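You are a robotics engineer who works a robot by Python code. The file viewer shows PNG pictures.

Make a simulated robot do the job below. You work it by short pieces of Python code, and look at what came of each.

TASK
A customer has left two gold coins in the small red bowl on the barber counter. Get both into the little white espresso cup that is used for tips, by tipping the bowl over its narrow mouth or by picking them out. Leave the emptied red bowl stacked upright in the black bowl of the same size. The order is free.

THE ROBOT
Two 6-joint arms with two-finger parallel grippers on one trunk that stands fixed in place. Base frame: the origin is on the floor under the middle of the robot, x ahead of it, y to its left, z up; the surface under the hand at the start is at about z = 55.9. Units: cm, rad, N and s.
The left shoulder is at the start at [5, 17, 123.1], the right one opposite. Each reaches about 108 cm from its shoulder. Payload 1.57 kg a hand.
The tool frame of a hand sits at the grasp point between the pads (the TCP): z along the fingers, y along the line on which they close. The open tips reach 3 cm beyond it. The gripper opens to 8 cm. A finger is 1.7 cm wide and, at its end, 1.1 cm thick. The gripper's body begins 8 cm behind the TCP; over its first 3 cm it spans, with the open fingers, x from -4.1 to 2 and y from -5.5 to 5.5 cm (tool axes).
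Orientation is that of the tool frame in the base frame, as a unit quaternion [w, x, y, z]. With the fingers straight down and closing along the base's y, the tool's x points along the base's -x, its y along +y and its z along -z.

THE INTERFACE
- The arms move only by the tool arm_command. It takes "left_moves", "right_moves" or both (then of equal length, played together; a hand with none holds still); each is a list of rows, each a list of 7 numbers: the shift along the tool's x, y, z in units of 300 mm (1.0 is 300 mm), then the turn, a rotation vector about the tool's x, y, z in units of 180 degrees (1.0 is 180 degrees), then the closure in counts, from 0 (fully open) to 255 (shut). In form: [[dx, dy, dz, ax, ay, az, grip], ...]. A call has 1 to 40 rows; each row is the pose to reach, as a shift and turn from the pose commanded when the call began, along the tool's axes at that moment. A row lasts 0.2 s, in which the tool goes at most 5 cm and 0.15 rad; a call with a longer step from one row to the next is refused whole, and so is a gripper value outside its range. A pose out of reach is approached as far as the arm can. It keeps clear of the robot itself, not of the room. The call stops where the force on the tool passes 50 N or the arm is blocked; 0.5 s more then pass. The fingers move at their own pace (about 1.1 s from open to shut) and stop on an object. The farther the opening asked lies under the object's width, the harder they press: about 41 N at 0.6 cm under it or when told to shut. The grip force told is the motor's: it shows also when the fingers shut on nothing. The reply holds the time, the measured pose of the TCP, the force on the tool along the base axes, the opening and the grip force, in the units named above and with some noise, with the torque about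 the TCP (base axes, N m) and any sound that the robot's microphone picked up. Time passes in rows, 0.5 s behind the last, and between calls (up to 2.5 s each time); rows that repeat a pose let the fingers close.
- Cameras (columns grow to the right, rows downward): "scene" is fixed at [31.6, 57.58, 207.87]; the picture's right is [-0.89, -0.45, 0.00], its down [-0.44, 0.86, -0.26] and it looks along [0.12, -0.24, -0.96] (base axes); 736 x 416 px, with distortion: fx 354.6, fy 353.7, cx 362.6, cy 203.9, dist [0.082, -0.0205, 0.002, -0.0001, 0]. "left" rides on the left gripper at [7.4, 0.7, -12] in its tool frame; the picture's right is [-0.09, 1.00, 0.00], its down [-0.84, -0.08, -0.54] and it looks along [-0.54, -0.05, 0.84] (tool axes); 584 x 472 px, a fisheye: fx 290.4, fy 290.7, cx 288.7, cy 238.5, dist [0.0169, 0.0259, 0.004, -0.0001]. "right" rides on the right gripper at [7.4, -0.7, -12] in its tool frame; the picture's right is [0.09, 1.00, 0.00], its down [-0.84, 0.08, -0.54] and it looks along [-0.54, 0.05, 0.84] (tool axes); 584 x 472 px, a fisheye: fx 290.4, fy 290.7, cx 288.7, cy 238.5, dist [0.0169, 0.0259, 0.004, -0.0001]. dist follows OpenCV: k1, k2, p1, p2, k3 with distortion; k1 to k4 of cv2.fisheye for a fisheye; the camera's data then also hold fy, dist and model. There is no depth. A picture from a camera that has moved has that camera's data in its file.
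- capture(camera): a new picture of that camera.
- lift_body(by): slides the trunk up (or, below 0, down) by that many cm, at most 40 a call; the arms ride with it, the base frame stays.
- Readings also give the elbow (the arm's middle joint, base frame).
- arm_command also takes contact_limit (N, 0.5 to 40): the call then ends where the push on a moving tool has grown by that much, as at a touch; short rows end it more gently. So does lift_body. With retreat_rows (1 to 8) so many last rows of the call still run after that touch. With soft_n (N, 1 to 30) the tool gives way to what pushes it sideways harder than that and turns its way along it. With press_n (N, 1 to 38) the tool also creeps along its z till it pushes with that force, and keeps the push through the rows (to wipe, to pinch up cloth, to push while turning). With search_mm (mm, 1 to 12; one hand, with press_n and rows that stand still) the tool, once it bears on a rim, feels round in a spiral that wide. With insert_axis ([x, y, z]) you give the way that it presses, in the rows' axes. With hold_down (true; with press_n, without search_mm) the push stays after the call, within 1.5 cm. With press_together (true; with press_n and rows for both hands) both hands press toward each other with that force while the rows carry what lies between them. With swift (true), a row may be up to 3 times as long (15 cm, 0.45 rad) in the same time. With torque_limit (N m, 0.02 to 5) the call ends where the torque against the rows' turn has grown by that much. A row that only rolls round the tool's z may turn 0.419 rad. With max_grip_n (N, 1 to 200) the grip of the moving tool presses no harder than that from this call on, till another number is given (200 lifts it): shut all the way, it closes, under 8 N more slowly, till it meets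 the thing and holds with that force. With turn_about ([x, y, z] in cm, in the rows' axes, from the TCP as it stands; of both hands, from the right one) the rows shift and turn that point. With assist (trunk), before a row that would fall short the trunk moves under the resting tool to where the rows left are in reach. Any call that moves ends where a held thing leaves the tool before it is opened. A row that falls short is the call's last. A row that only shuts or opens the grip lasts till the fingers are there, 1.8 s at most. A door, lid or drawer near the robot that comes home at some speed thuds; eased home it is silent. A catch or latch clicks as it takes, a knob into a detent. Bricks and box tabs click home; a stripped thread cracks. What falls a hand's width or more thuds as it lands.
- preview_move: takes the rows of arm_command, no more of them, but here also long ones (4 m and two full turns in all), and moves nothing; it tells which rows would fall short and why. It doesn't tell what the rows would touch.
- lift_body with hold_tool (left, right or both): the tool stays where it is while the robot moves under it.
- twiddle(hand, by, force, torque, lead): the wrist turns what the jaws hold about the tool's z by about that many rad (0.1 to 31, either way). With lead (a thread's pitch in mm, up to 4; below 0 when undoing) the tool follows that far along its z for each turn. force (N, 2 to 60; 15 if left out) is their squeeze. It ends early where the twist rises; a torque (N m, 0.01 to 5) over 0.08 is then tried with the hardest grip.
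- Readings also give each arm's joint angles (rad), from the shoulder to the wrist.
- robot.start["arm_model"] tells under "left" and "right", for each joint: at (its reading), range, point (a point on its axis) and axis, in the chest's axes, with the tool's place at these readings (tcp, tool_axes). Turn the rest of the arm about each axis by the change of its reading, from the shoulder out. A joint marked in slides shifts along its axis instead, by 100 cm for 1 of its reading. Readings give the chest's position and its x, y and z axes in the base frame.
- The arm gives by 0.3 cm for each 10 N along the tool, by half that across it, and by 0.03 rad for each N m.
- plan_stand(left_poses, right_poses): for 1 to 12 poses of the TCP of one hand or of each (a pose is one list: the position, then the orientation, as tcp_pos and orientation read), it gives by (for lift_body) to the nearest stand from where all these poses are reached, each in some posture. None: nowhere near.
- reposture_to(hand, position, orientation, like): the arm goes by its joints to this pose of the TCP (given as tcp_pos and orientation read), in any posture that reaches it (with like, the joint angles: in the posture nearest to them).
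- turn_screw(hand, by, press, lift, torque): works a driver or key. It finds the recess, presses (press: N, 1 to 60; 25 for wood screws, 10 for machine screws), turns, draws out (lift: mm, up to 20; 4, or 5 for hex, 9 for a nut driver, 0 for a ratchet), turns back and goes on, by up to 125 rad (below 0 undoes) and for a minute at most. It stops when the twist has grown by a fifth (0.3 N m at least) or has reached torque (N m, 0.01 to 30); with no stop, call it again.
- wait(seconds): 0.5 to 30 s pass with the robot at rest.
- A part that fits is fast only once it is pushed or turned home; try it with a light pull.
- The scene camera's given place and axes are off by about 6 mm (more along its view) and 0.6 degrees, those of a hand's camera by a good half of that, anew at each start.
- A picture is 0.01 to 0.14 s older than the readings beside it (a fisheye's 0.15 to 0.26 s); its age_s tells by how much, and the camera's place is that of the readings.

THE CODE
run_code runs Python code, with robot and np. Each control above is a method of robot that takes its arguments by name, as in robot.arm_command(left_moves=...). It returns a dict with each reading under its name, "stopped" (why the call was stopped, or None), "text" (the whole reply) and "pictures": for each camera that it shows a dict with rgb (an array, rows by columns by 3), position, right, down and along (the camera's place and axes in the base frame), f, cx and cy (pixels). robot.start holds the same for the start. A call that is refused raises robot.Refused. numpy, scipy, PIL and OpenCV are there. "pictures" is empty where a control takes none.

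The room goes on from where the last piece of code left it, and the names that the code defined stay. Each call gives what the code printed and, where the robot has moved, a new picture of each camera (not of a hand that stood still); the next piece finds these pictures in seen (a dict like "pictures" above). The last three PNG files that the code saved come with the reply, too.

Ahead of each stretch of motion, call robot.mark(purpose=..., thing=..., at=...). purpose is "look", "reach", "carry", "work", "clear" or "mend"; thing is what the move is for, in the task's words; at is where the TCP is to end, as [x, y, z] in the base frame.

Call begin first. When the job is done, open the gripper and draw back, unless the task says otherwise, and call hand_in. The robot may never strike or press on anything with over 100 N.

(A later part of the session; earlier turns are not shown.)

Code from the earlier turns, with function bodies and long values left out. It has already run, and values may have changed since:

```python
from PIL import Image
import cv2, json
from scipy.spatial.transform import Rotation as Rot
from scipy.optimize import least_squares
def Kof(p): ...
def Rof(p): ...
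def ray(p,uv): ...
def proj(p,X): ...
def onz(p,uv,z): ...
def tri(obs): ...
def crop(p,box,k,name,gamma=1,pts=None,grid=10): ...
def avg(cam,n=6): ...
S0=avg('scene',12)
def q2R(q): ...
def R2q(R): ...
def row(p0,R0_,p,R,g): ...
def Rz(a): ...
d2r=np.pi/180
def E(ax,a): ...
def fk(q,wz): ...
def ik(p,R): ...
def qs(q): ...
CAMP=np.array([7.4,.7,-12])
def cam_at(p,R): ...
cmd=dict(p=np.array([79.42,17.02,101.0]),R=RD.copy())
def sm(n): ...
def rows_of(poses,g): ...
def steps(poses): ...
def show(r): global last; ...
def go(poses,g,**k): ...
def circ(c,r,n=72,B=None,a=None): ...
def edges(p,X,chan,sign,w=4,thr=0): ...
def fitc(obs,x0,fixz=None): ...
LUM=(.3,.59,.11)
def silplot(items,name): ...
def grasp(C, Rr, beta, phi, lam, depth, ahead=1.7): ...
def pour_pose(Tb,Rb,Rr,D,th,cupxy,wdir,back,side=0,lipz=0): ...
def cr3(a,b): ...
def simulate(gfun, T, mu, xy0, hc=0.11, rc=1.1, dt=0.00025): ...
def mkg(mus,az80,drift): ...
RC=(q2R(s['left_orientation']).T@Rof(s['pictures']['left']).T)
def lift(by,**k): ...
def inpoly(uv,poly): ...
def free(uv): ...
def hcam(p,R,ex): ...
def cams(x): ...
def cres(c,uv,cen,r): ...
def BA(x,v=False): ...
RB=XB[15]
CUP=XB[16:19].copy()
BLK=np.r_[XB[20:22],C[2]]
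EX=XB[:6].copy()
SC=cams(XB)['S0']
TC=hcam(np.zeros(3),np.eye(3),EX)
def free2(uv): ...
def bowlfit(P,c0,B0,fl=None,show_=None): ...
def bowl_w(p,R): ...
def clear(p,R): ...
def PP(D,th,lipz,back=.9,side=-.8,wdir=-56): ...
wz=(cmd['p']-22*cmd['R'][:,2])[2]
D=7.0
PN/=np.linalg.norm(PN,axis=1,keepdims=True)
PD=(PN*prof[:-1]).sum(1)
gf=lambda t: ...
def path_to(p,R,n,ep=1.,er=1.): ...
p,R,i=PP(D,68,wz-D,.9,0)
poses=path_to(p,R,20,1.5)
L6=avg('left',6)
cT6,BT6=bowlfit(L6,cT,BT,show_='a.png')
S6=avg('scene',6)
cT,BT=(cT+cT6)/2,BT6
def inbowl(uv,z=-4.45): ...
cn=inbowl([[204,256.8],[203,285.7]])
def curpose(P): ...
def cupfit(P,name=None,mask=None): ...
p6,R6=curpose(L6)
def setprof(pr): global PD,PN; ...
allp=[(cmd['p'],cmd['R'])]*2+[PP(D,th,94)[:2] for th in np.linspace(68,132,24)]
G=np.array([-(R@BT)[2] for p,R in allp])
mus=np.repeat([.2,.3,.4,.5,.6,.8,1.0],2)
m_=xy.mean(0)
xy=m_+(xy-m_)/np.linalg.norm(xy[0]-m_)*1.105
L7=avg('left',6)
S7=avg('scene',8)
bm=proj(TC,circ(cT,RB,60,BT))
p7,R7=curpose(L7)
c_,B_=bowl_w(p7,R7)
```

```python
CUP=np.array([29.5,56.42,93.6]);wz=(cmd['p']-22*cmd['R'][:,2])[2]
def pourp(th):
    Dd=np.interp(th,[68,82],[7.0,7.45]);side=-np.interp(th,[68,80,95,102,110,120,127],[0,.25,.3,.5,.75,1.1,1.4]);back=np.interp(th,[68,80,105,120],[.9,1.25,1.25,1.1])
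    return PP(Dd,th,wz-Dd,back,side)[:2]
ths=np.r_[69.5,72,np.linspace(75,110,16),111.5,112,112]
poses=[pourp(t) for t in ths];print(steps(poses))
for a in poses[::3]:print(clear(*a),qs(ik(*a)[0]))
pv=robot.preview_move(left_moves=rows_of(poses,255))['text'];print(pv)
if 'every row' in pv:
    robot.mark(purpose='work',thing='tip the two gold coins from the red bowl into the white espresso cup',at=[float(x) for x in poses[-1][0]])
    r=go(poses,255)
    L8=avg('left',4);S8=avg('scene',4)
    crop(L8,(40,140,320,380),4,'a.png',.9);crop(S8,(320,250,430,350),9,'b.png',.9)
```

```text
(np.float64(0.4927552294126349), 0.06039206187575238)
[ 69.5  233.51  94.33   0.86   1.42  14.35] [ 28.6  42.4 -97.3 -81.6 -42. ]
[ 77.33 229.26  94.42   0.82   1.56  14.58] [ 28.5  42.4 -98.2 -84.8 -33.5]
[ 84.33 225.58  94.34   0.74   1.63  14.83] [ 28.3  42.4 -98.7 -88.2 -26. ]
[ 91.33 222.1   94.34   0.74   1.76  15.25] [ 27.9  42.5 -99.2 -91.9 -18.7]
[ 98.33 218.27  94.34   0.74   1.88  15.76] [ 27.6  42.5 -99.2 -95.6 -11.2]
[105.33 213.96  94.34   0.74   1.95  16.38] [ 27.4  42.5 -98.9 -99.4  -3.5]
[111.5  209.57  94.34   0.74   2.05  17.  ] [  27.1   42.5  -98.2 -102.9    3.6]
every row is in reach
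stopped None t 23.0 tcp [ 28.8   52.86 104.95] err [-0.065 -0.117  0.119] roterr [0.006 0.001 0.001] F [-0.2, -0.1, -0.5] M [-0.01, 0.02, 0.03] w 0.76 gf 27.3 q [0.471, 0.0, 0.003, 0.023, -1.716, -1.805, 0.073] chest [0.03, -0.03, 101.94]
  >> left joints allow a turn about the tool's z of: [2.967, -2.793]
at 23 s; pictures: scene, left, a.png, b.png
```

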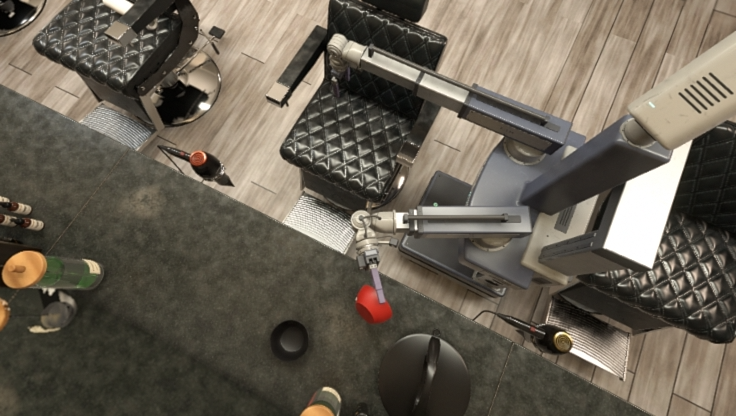

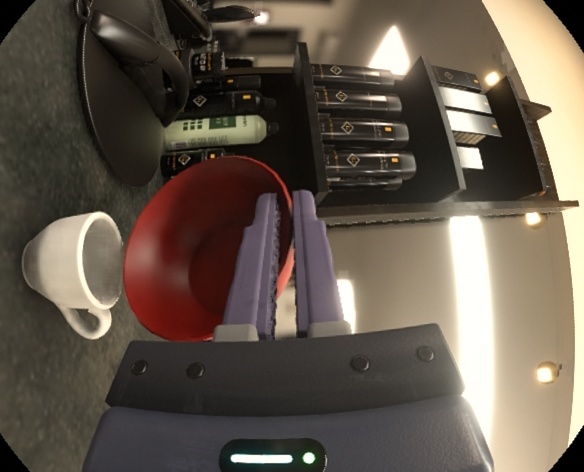

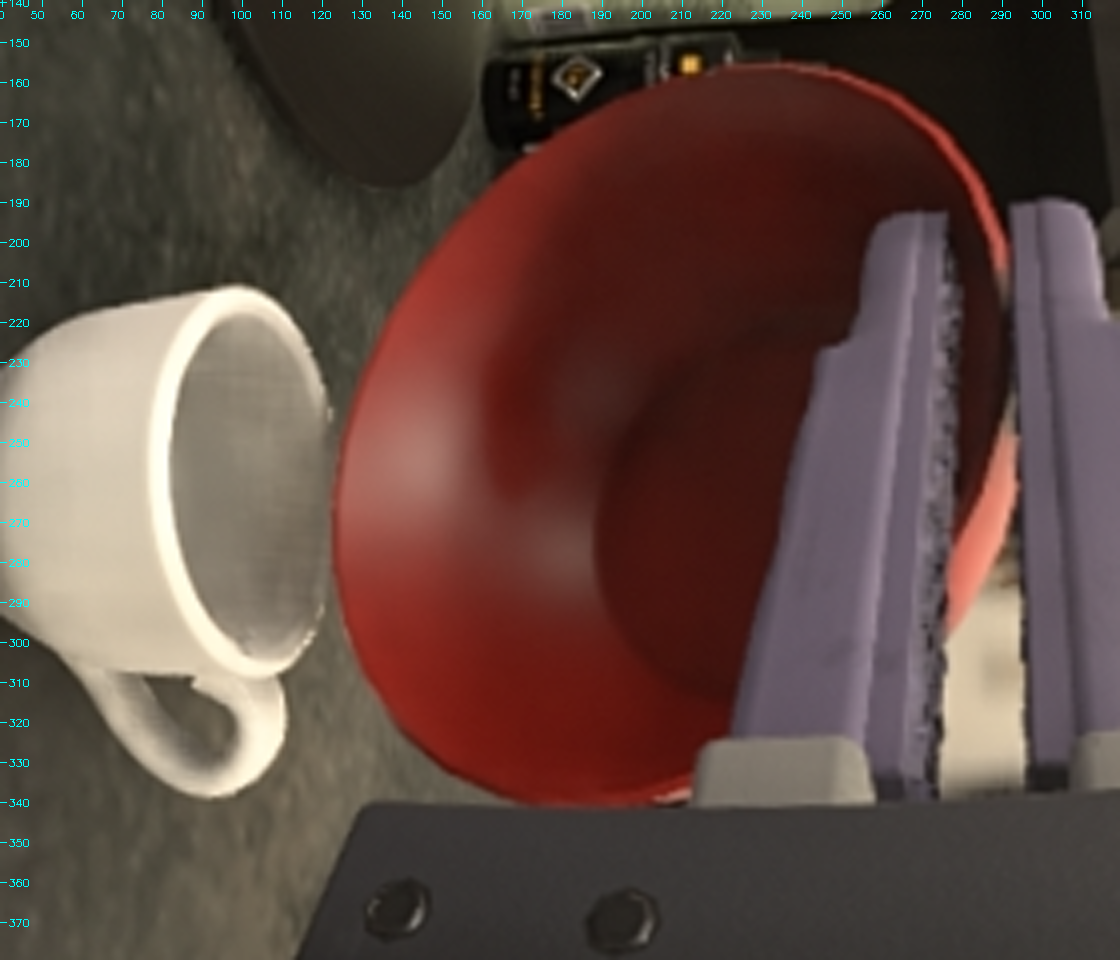

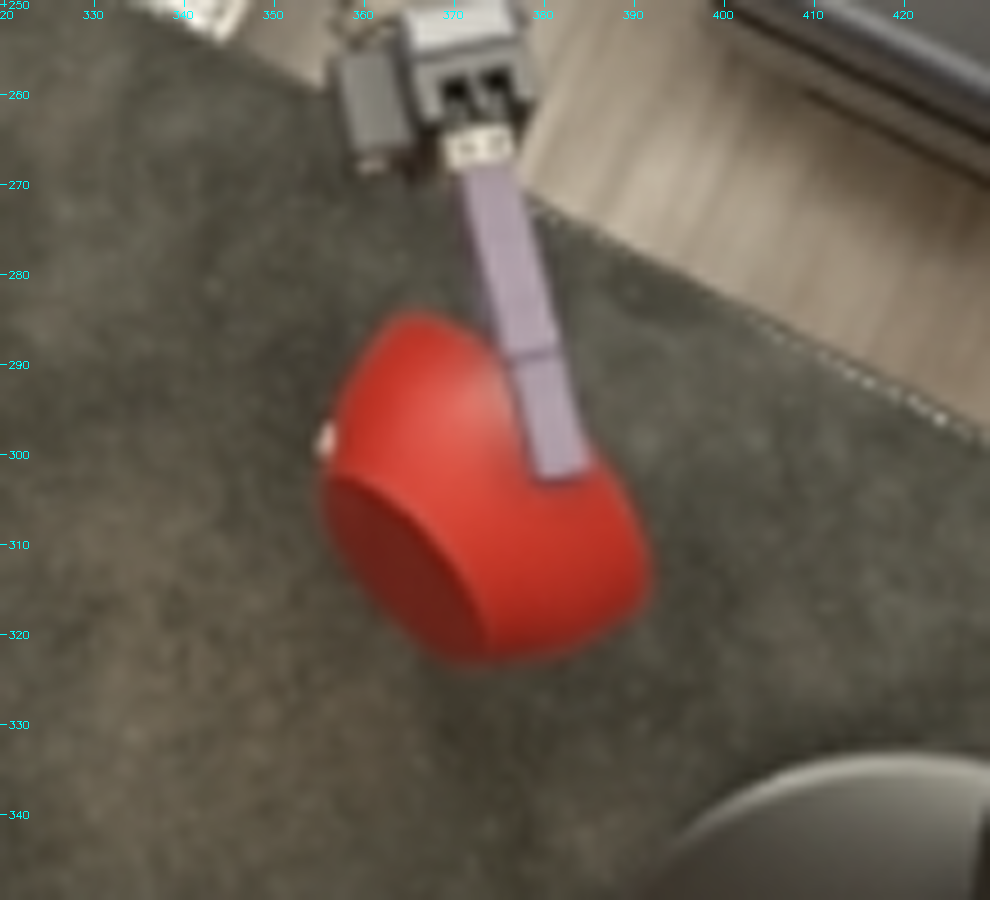

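```python
Rs=Rz(12)@BT.T;ps=BLK-Rs@cT
robot.mark(purpose='carry',thing='emptied red bowl into the black bowl',at=[float(x) for x in ps+[0,0,2.3]])
r=lift(8.7)
poses=path_to(ps,Rs,21);print(steps(poses),np.min([clear(*a) for a in poses],0),qs(ik(*poses[-1])[0]),min(ik(*a)[0][1] for a in poses))
pv=robot.preview_move(left_moves=rows_of(poses,255))['text'];print(pv)
if 'every row' in pv and np.min([clear(*a)[3:] for a in poses])>1.0 and steps(poses)[1]<.149:
    r=go(poses,255)
    L9=avg('left',6);S9=avg('scene',10)
    cT9,BT9=bowlfit(L9,cT,BT)
    crop(L9,(40,100,400,380),3,'a.png',.55);crop(S9,(350,286,388,320),24,'b.png',1,grid=5);crop(S9,(255,305,325,375),12,'c.png',.55,grid=5)
```

```text
stopped None t 24.6 tcp [ 28.99  52.98 113.65] err [0.125 0.003 0.169] roterr [ 0.004  0.002 -0.   ] F [0.1, 0.3, 0.0] M [0.0, 0.01, -0.03] w 0.76 gf 27.2 q [0.469, 0.0, 0.003, 0.023, -1.717, -1.806, 0.072] chest [0.12, 0.02, 110.59]
right [79.3, -16.96, 88.6] [1.2, -1.0, -0.1]
code21:9: RuntimeWarning: invalid value encountered in arccos
  g=-B[2];return np.round([np.degrees(np.arccos(B[2,2])),np.degrees(np.arctan2(g[1],g[0]))%360,P[:,2].min(),dcyl(CUP,3.2),dcyl(CUP+[4.2,1,-.5],1.3),dcyl(BLK,6)],2)
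(np.float64(2.763936632520375), 0.14226039659900663) [   nan 167.87  93.48   4.95   4.8    0.88] [  39.    77.5  -60.8  -94.7 -102.2] 42.66329841640317
every row is in reach
at 25 s; pictures: scene, right, left
```

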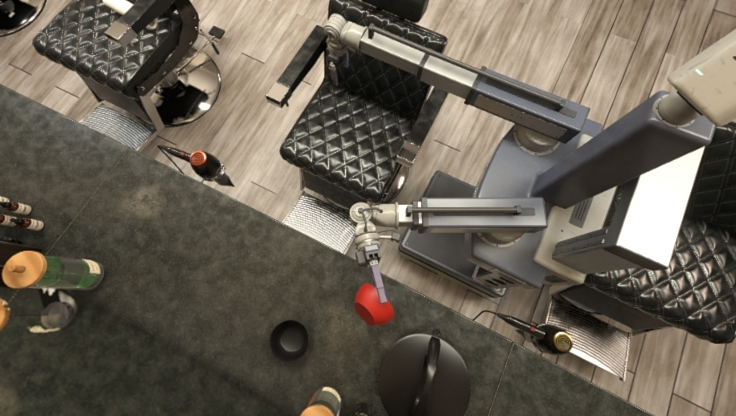

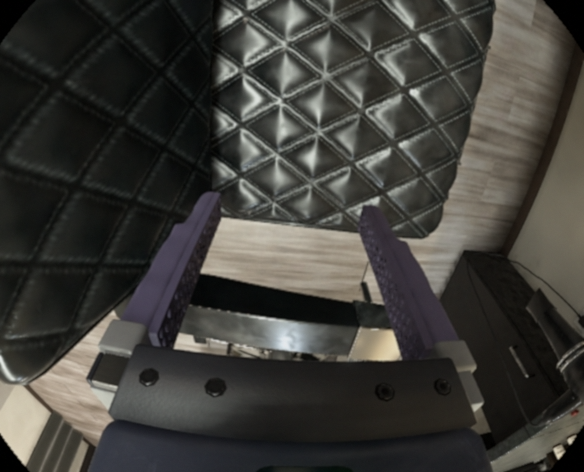

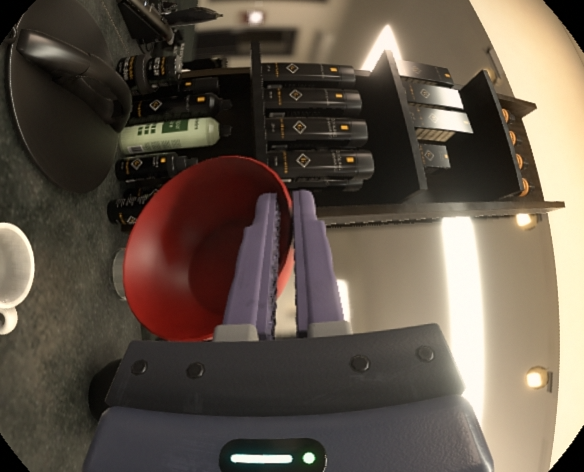

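```python
import warnings;warnings.filterwarnings('ignore')
best=None
for ep,er in ((1,1),(.7,1),(.5,1),(1.5,.7),(2,.6)):
    ps_=path_to(ps,Rs,23,ep,er);m=np.min([clear(*a)[3:] for a in ps_],0);st=steps(ps_);print(ep,er,st,m)
    if st[0]<4.8 and st[1]<.149 and (best is None or m.min()>best[0]+.15):best=(m.min(),ps_)
poses=best[1]
pv=robot.preview_move(left_moves=rows_of(poses,255))['text'];print(pv,best[0])
if 'every row' in pv and best[0]>1.0:
    r=go(poses,255)
    L9=avg('left',6);S9=avg('scene',10)
    cT9,BT9=bowlfit(L9,cT,BT)
    crop(L9,(40,100,400,380),3,'a.png',.55);crop(S9,(350,286,388,320),24,'b.png',1,grid=5);crop(S9,(255,305,325,375),12,'c.png',.55,grid=5)
```

```text
1 1 (np.float64(2.523974202479513), 0.12990627180616843) [4.92 4.79 0.92]
0.7 1 (np.float64(2.7975593178654554), 0.12990627180616843) [6.74 6.7  0.6 ]
0.5 1 (np.float64(3.145091783880423), 0.12990627180616843) [7.91 8.12 0.6 ]
1.5 0.7 (np.float64(2.7526887986064494), 0.1475815056981547) [1.08 1.39 1.46]
2 0.6 (np.float64(3.042187774954122), 0.15766636533150571) [0.05 0.47 1.57]
every row is in reach 1.08
stopped None t 29.7 tcp [51.78 79.57 99.98] err [-0.137  0.061  0.206] roterr [ 0.008  0.001 -0.005] F [0.0, 0.6, -0.8] M [0.01, 0.01, 0.01] w 0.76 gf 27.0 q [0.679, 0.0, 0.18, 0.195, -1.068, -1.648, -1.782] chest [0.15, 0.07, 110.59]
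  >> left joints allow a turn about the tool's z of: [1.222, -4.712]
fit 78 0.011 centre [-0.878 -5.387  1.719] axis [ 0.843 -0.224 -0.489]
at 30 s; pictures: scene, left, a.png, b.png, c.png
```

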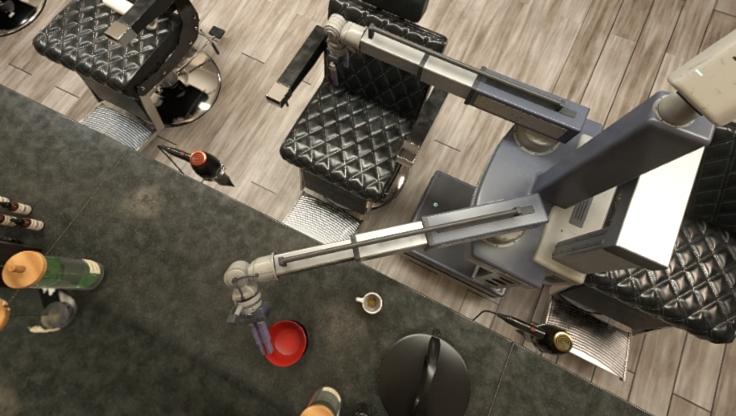

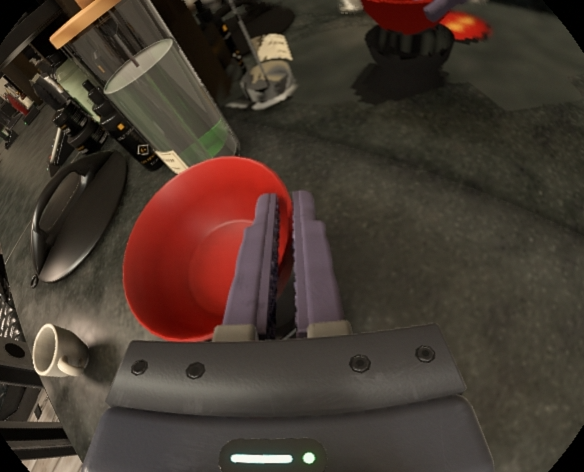

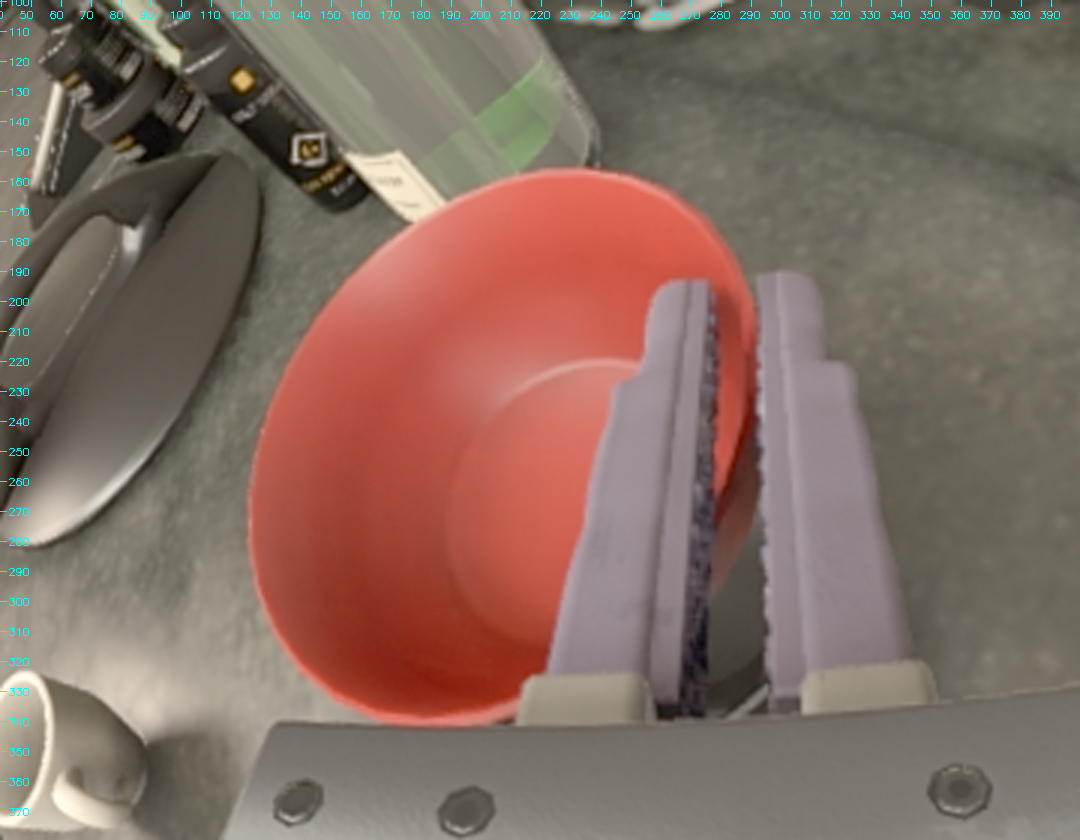

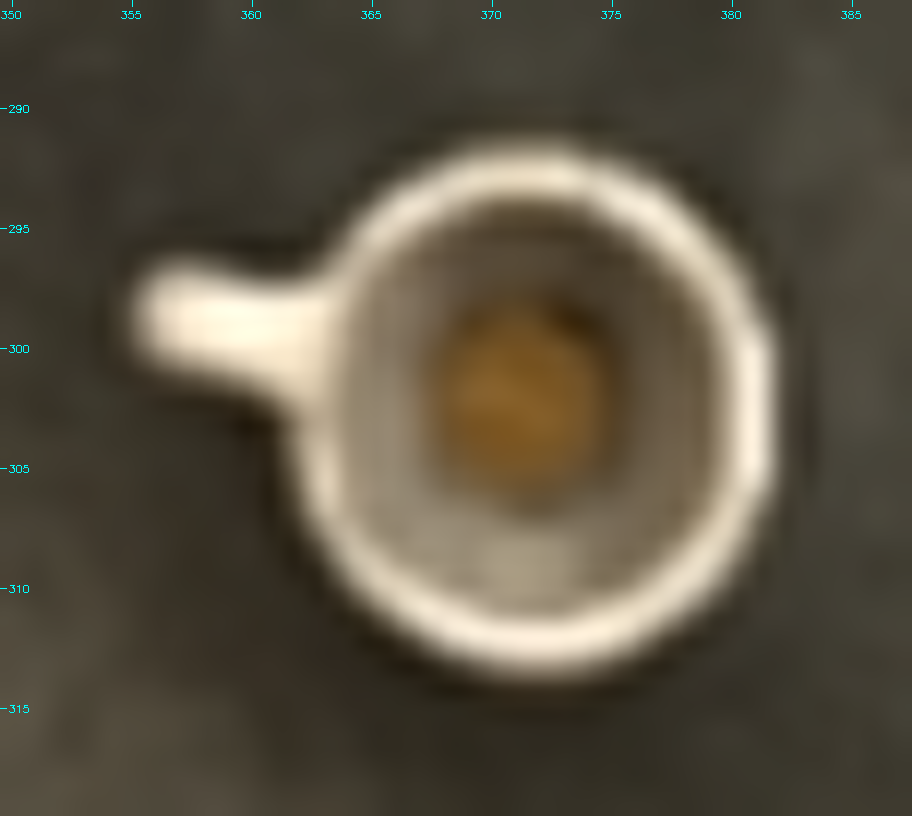

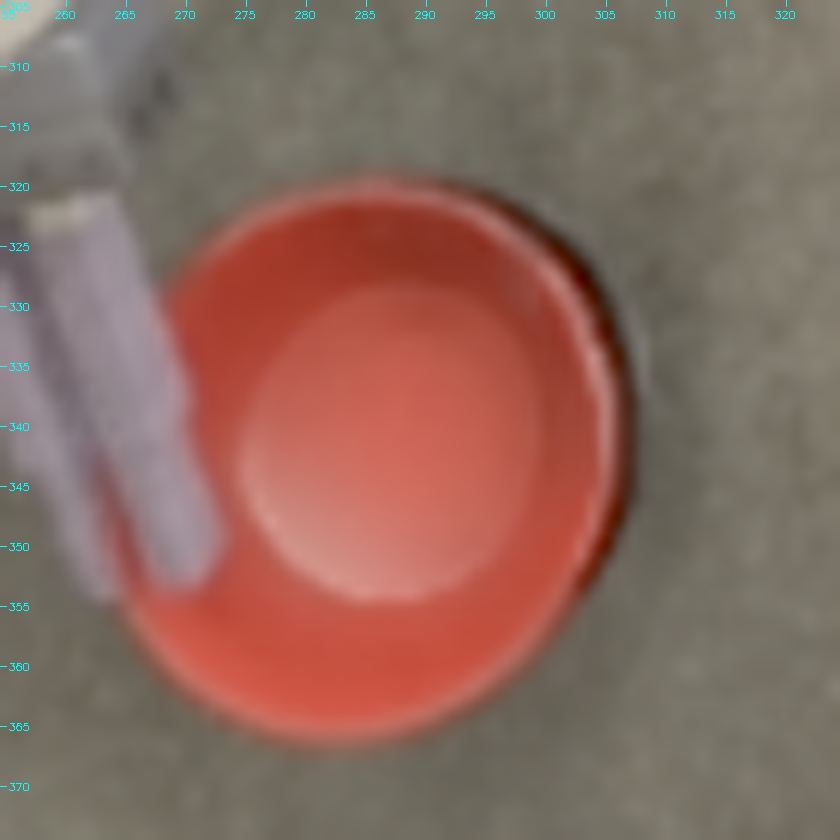

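```python
p9,R9=curpose(L9);c_,B_=p9+R9@cT9,R9@BT9;print(c_,B_[:,2])
c9=dict(SC);c9['rgb']=S9['rgb']
e=edges(c9,circ(c_,RB),(1,0,0),-1,3,8);e=e[e[:,0]>271];print('red by scene',fitc([(c9,e)],np.r_[c_,RB],c_[2]))
e=edges(SC,circ(BLK,RB),LUM,1,2,2.5);print('black by scene',len(e),fitc([(SC,e)],np.r_[BLK,RB],BLK[2]))
crop(S0,(262,312,316,368),14,'a.png',.5,proj(SC,circ(BLK,RB,40)))
hc=hcam(p9,R9,EX);crop(L9,(255,290,320,345),14,'b.png',.5,proj(hc,circ(BLK,RB-.1,200)))
a=cv2.GaussianBlur(S9['rgb'],(0,0),1.2);b=cv2.GaussianBlur(S0['rgb'],(0,0),1.2)
gd=lambda m:m[...,0]-m[...,2]
Image.fromarray(np.clip(128+4*(gd(a)-gd(b)),0,255).astype('u1')).resize((1472,832)).save('c.png')
print(np.round(gd(S9['rgb'])[296:310,365:379]-gd(S0['rgb'])[296:310,365:379]).astype(int))
print('finger low',min((p9+R9@[-.85,y,3])[2] for y in (.38,1.2,1.48)))
```

```text
[46.721 77.029 99.498] [ 0.004 -0.012  1.   ]
red by scene (array([46.781, 76.933, 99.627,  5.992]), np.float64(0.020327867697850444))
black by scene 72 (array([46.803, 76.972, 92.887,  5.681]), np.float64(0.04479503753203895))
[[ 2  1 -1 -2 -2 -3 -2 -3 -3 -3 -3 -1  4  8]
 [ 2  0 -1 -2 -2  0  0 -1 -3 -4 -4 -2  0  4]
 [ 1  0 -1  1  4  8 10  7  2 -3 -5 -4 -1  0]
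 [ 0  0  1  7 15 24 26 22 14  3 -3 -5 -4 -2]
 [-1  0  5 16 29 38 40 37 28 14  1 -4 -5 -3]
 [-2  1  9 24 39 46 48 46 39 24  7 -3 -6 -3]
 [-1  2 11 28 43 50 51 50 44 29 10 -3 -6 -4]
 [-1  1 10 26 42 50 52 51 44 28  9 -3 -6 -4]
 [-1  0  6 19 34 45 48 46 37 21  5 -4 -6 -4]
 [-1 -1  2 10 21 31 35 32 22  9 -1 -6 -6 -3]
 [-1 -2 -1  2  8 14 15 13  7 -1 -6 -6 -5 -3]
 [ 0 -1 -2 -2  0  2  2  1 -2 -5 -6 -5 -4 -2]
 [ 1  0 -1 -2 -1 -1 -1 -2 -3 -4 -4 -4 -3  0]
 [ 3  3  1  0 -1 -1 -1 -1 -1 -2 -2 -1  0  1]]
finger low 97.39207417109725
at 30 s; pictures: a.png, b.png, c.png
```

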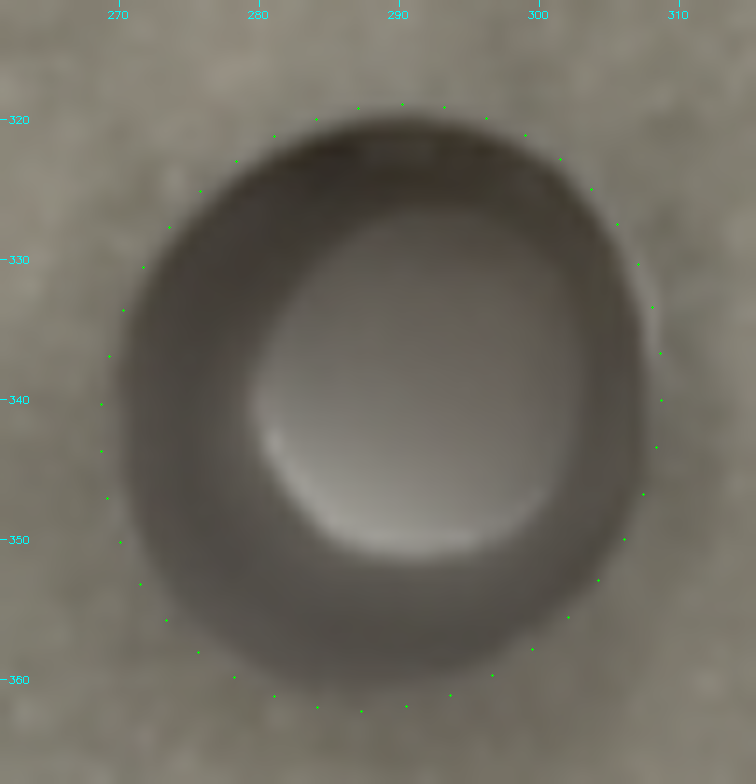

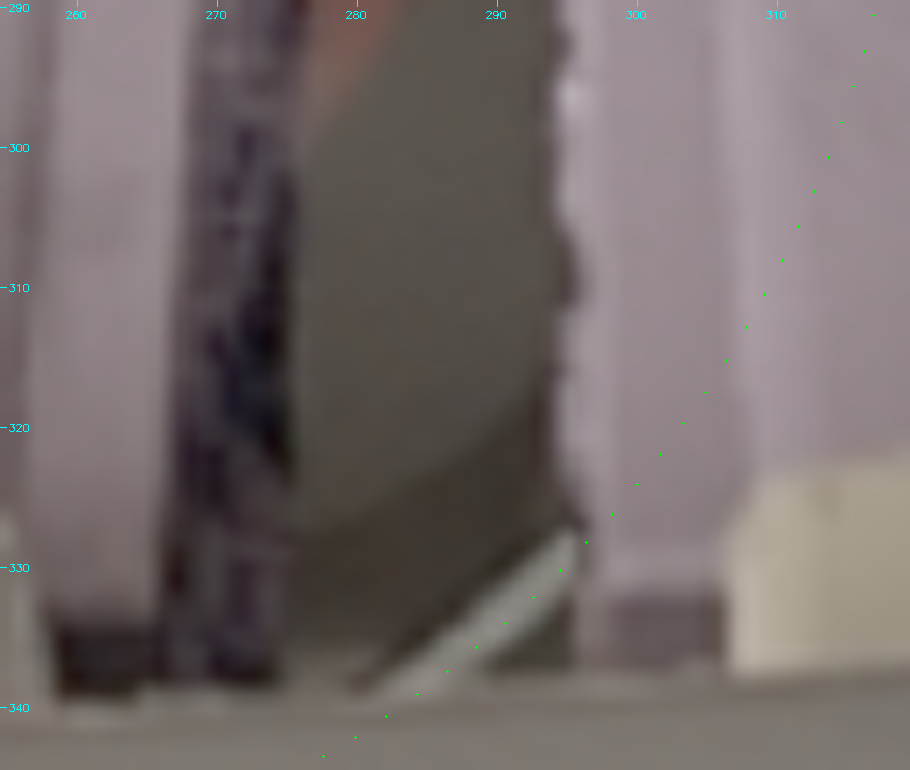

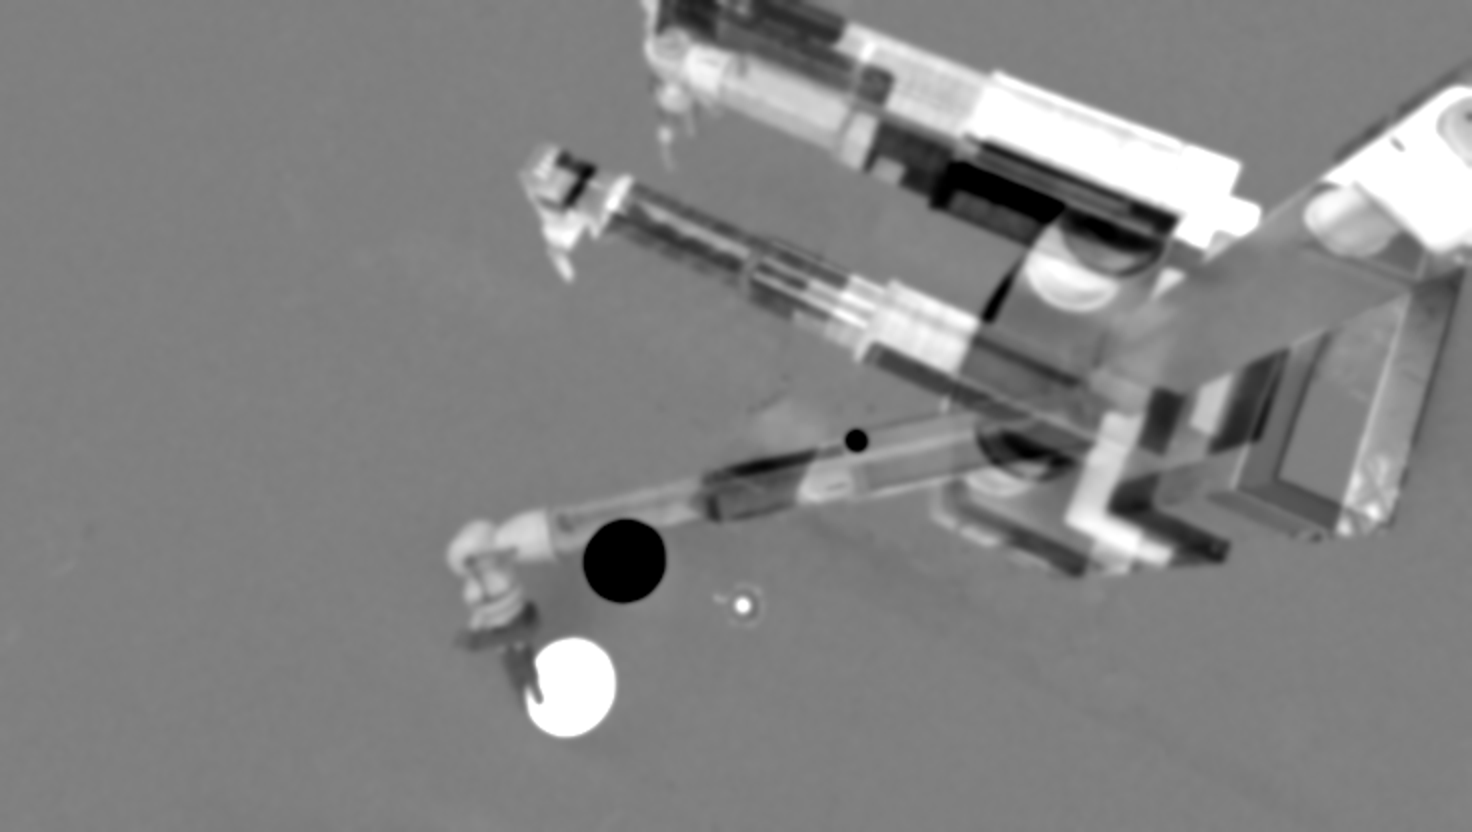

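```python
r=lift(-4.45,contact_limit=3)
robot.mark(purpose='clear',thing='emptied red bowl stacked in the black bowl',at=[float(x) for x in cmd['p']])
here=(cmd['p'].copy(),cmd['R'].copy())
r=go([here]*2,[212,185])
L10=avg('left',4);S10=avg('scene',6)
cT10,BT10=bowlfit(L10,cT9-1.0*BT9[:,2],BT9,show_='a.png');p_,R_=curpose(L10);print(p_+R_@cT10,(R_@BT10)[:,2])
crop(S10,(255,305,325,375),12,'b.png',.55,grid=5)
```

```text
stopped None t 33.0 tcp [52.01 79.61 95.45] err [0.093 0.101 0.096] roterr [ 0.008  0.001 -0.005] F [-0.5, -0.2, -0.5] M [0.01, 0.0, 0.02] w 0.76 gf 27.2 q [0.679, 0.0, 0.18, 0.194, -1.068, -1.648, -1.78] chest [0.11, 0.18, 106.17]
right [79.34, -16.83, 84.17] [-0.3, -0.4, -0.2]
stopped None t 34.2 tcp [52.02 79.6  95.44] err [0.103 0.091 0.086] roterr [0.003 0.001 0.003] F [0.1, -0.1, 1.4] M [-0.02, 0.01, 0.0] w 2.15 gf 0.1 q [0.679, 0.0, 0.18, 0.195, -1.066, -1.656, -1.778] chest [0.11, 0.18, 106.18]
  >> left joints allow a turn about the tool's z of: [1.222, -4.712]
fit 78 0.008 centre [-1.195 -5.258  2.051] axis [ 0.848 -0.242 -0.472]
[46.805 77.119 94.568] [-0.021 -0.005  1.   ]
at 34 s; pictures: scene, right, left, a.png, b.png
```

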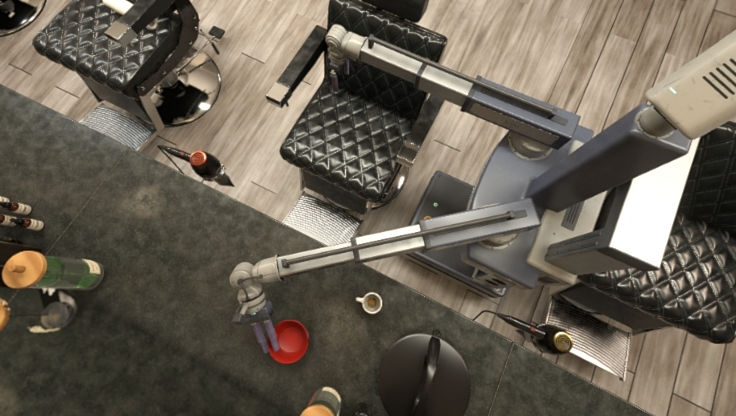

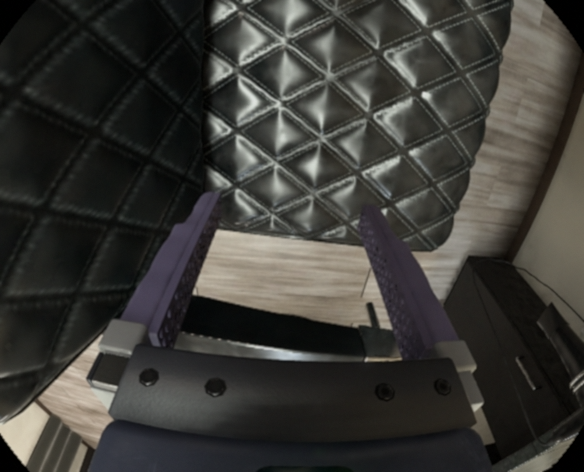

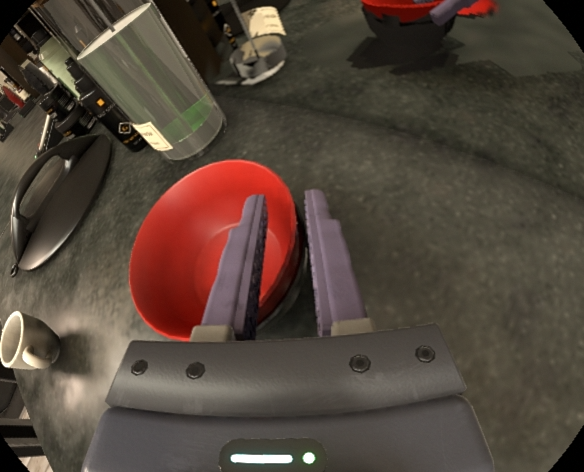

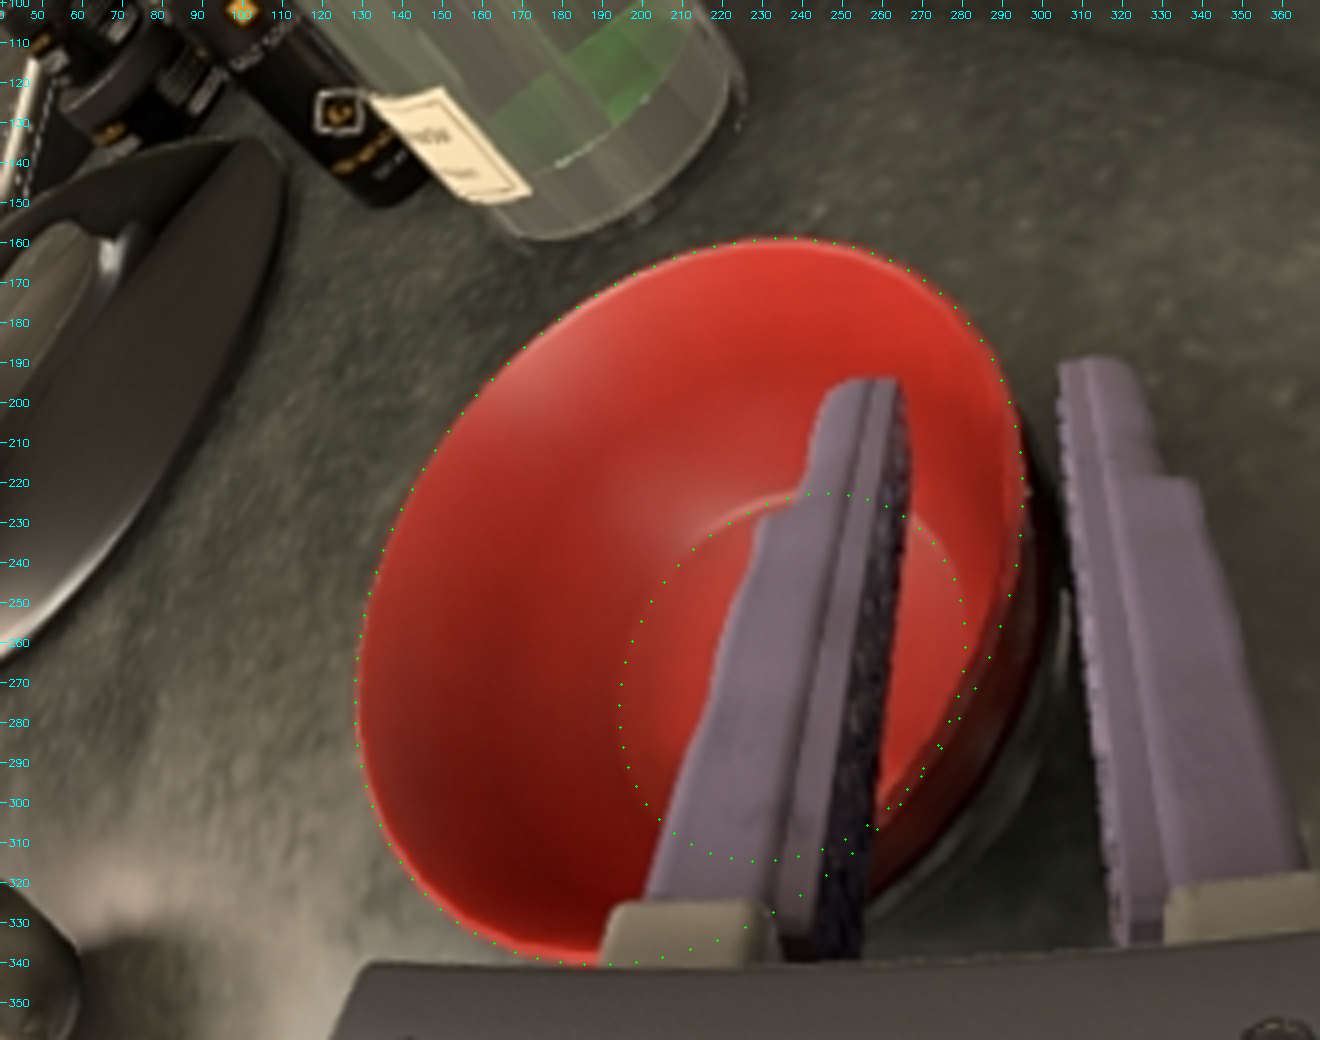

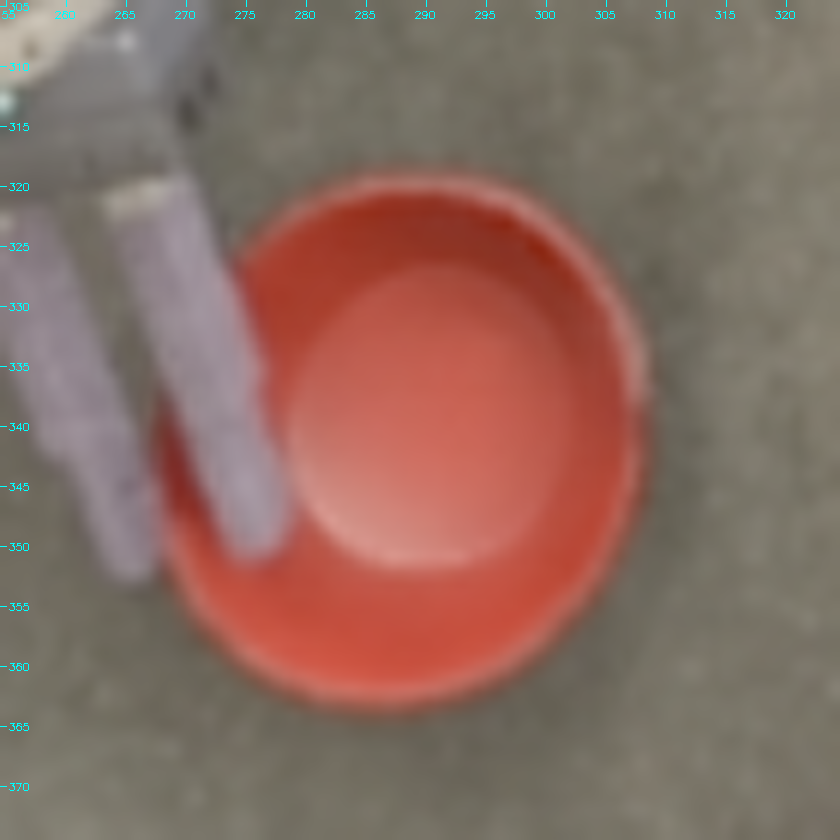

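```python
az,el=122*d2r,72*d2r
z=np.array([np.cos(az)*np.cos(el),np.sin(az)*np.cos(el),-np.sin(el)]);x=np.array([np.cos(az)*np.sin(el),np.sin(az)*np.sin(el),np.cos(el)]);Rf=np.c_[x,np.cross(z,x),z]
pf=np.r_[CUP[:2]+[4.2,-3.8],0]-Rf@CAMP;pf[2]=125.2+22*z[2];print(pf,qs(ik(pf,Rf)[0]),proj(hcam(pf,Rf,EX),[CUP,BLK]))
robot.mark(purpose='clear',thing='red bowl stacked in the black bowl',at=[float(v) for v in pf])
r=lift(19)
poses=path_to(pf,Rf,15);print(steps(poses),min(ik(*a)[0][1] for a in poses))
gs=np.linspace(160,0,15).round()
pv=robot.preview_move(left_moves=rows_of(poses,gs))['text'];print(pv)
if 'every row' in pv and r['stopped'] is None:
    r=go(poses,gs)
    L11=avg('left',10);S11=avg('scene',10);hc=hcam(*curpose(L11),EX)
    u,v=proj(hc,[CUP-[0,0,3]])[0].astype(int);crop(L11,(u-45,v-45,u+45,v+45),11,'a.png',1)
    crop(S11,(255,270,400,375),7,'b.png',.8)
```

```text
[ 34.871  49.425 104.277] [ 38.6  42.7 -17.9 -88.  -96.3] [[270.441  99.493]
 [516.862  26.774]]
stopped None t 37.0 tcp [ 51.97  79.74 114.45] err [0.053 0.231 0.276] roterr [0.003 0.001 0.003] F [-0.4, -0.9, 0.1] M [-0.04, -0.02, -0.01] w 2.15 gf 0.1 q [0.679, 0.0, 0.182, 0.195, -1.066, -1.656, -1.778] chest [0.09, 0.07, 125.0]
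right [79.18, -16.92, 103.11] [0.5, 0.0, 0.4]
(np.float64(3.6079796621515805), 0.07614583932416503) 42.66309061060463
every row is in reach
stopped None t 40.7 tcp [ 34.84  49.59 104.23] err [-0.031  0.165  0.295] roterr [ 0.004 -0.002 -0.001] F [0.3, -0.4, 0.1] M [0.01, -0.02, -0.01] w 7.97 gf 0.0 q [0.675, 0.0, 0.007, 0.021, -0.314, -1.532, -1.682] chest [0.04, 0.03, 125.01]
  >> left joints allow a turn about the tool's z of: [1.222, -4.538]
at 41 s; pictures: scene, right, left, a.png, b.png
```

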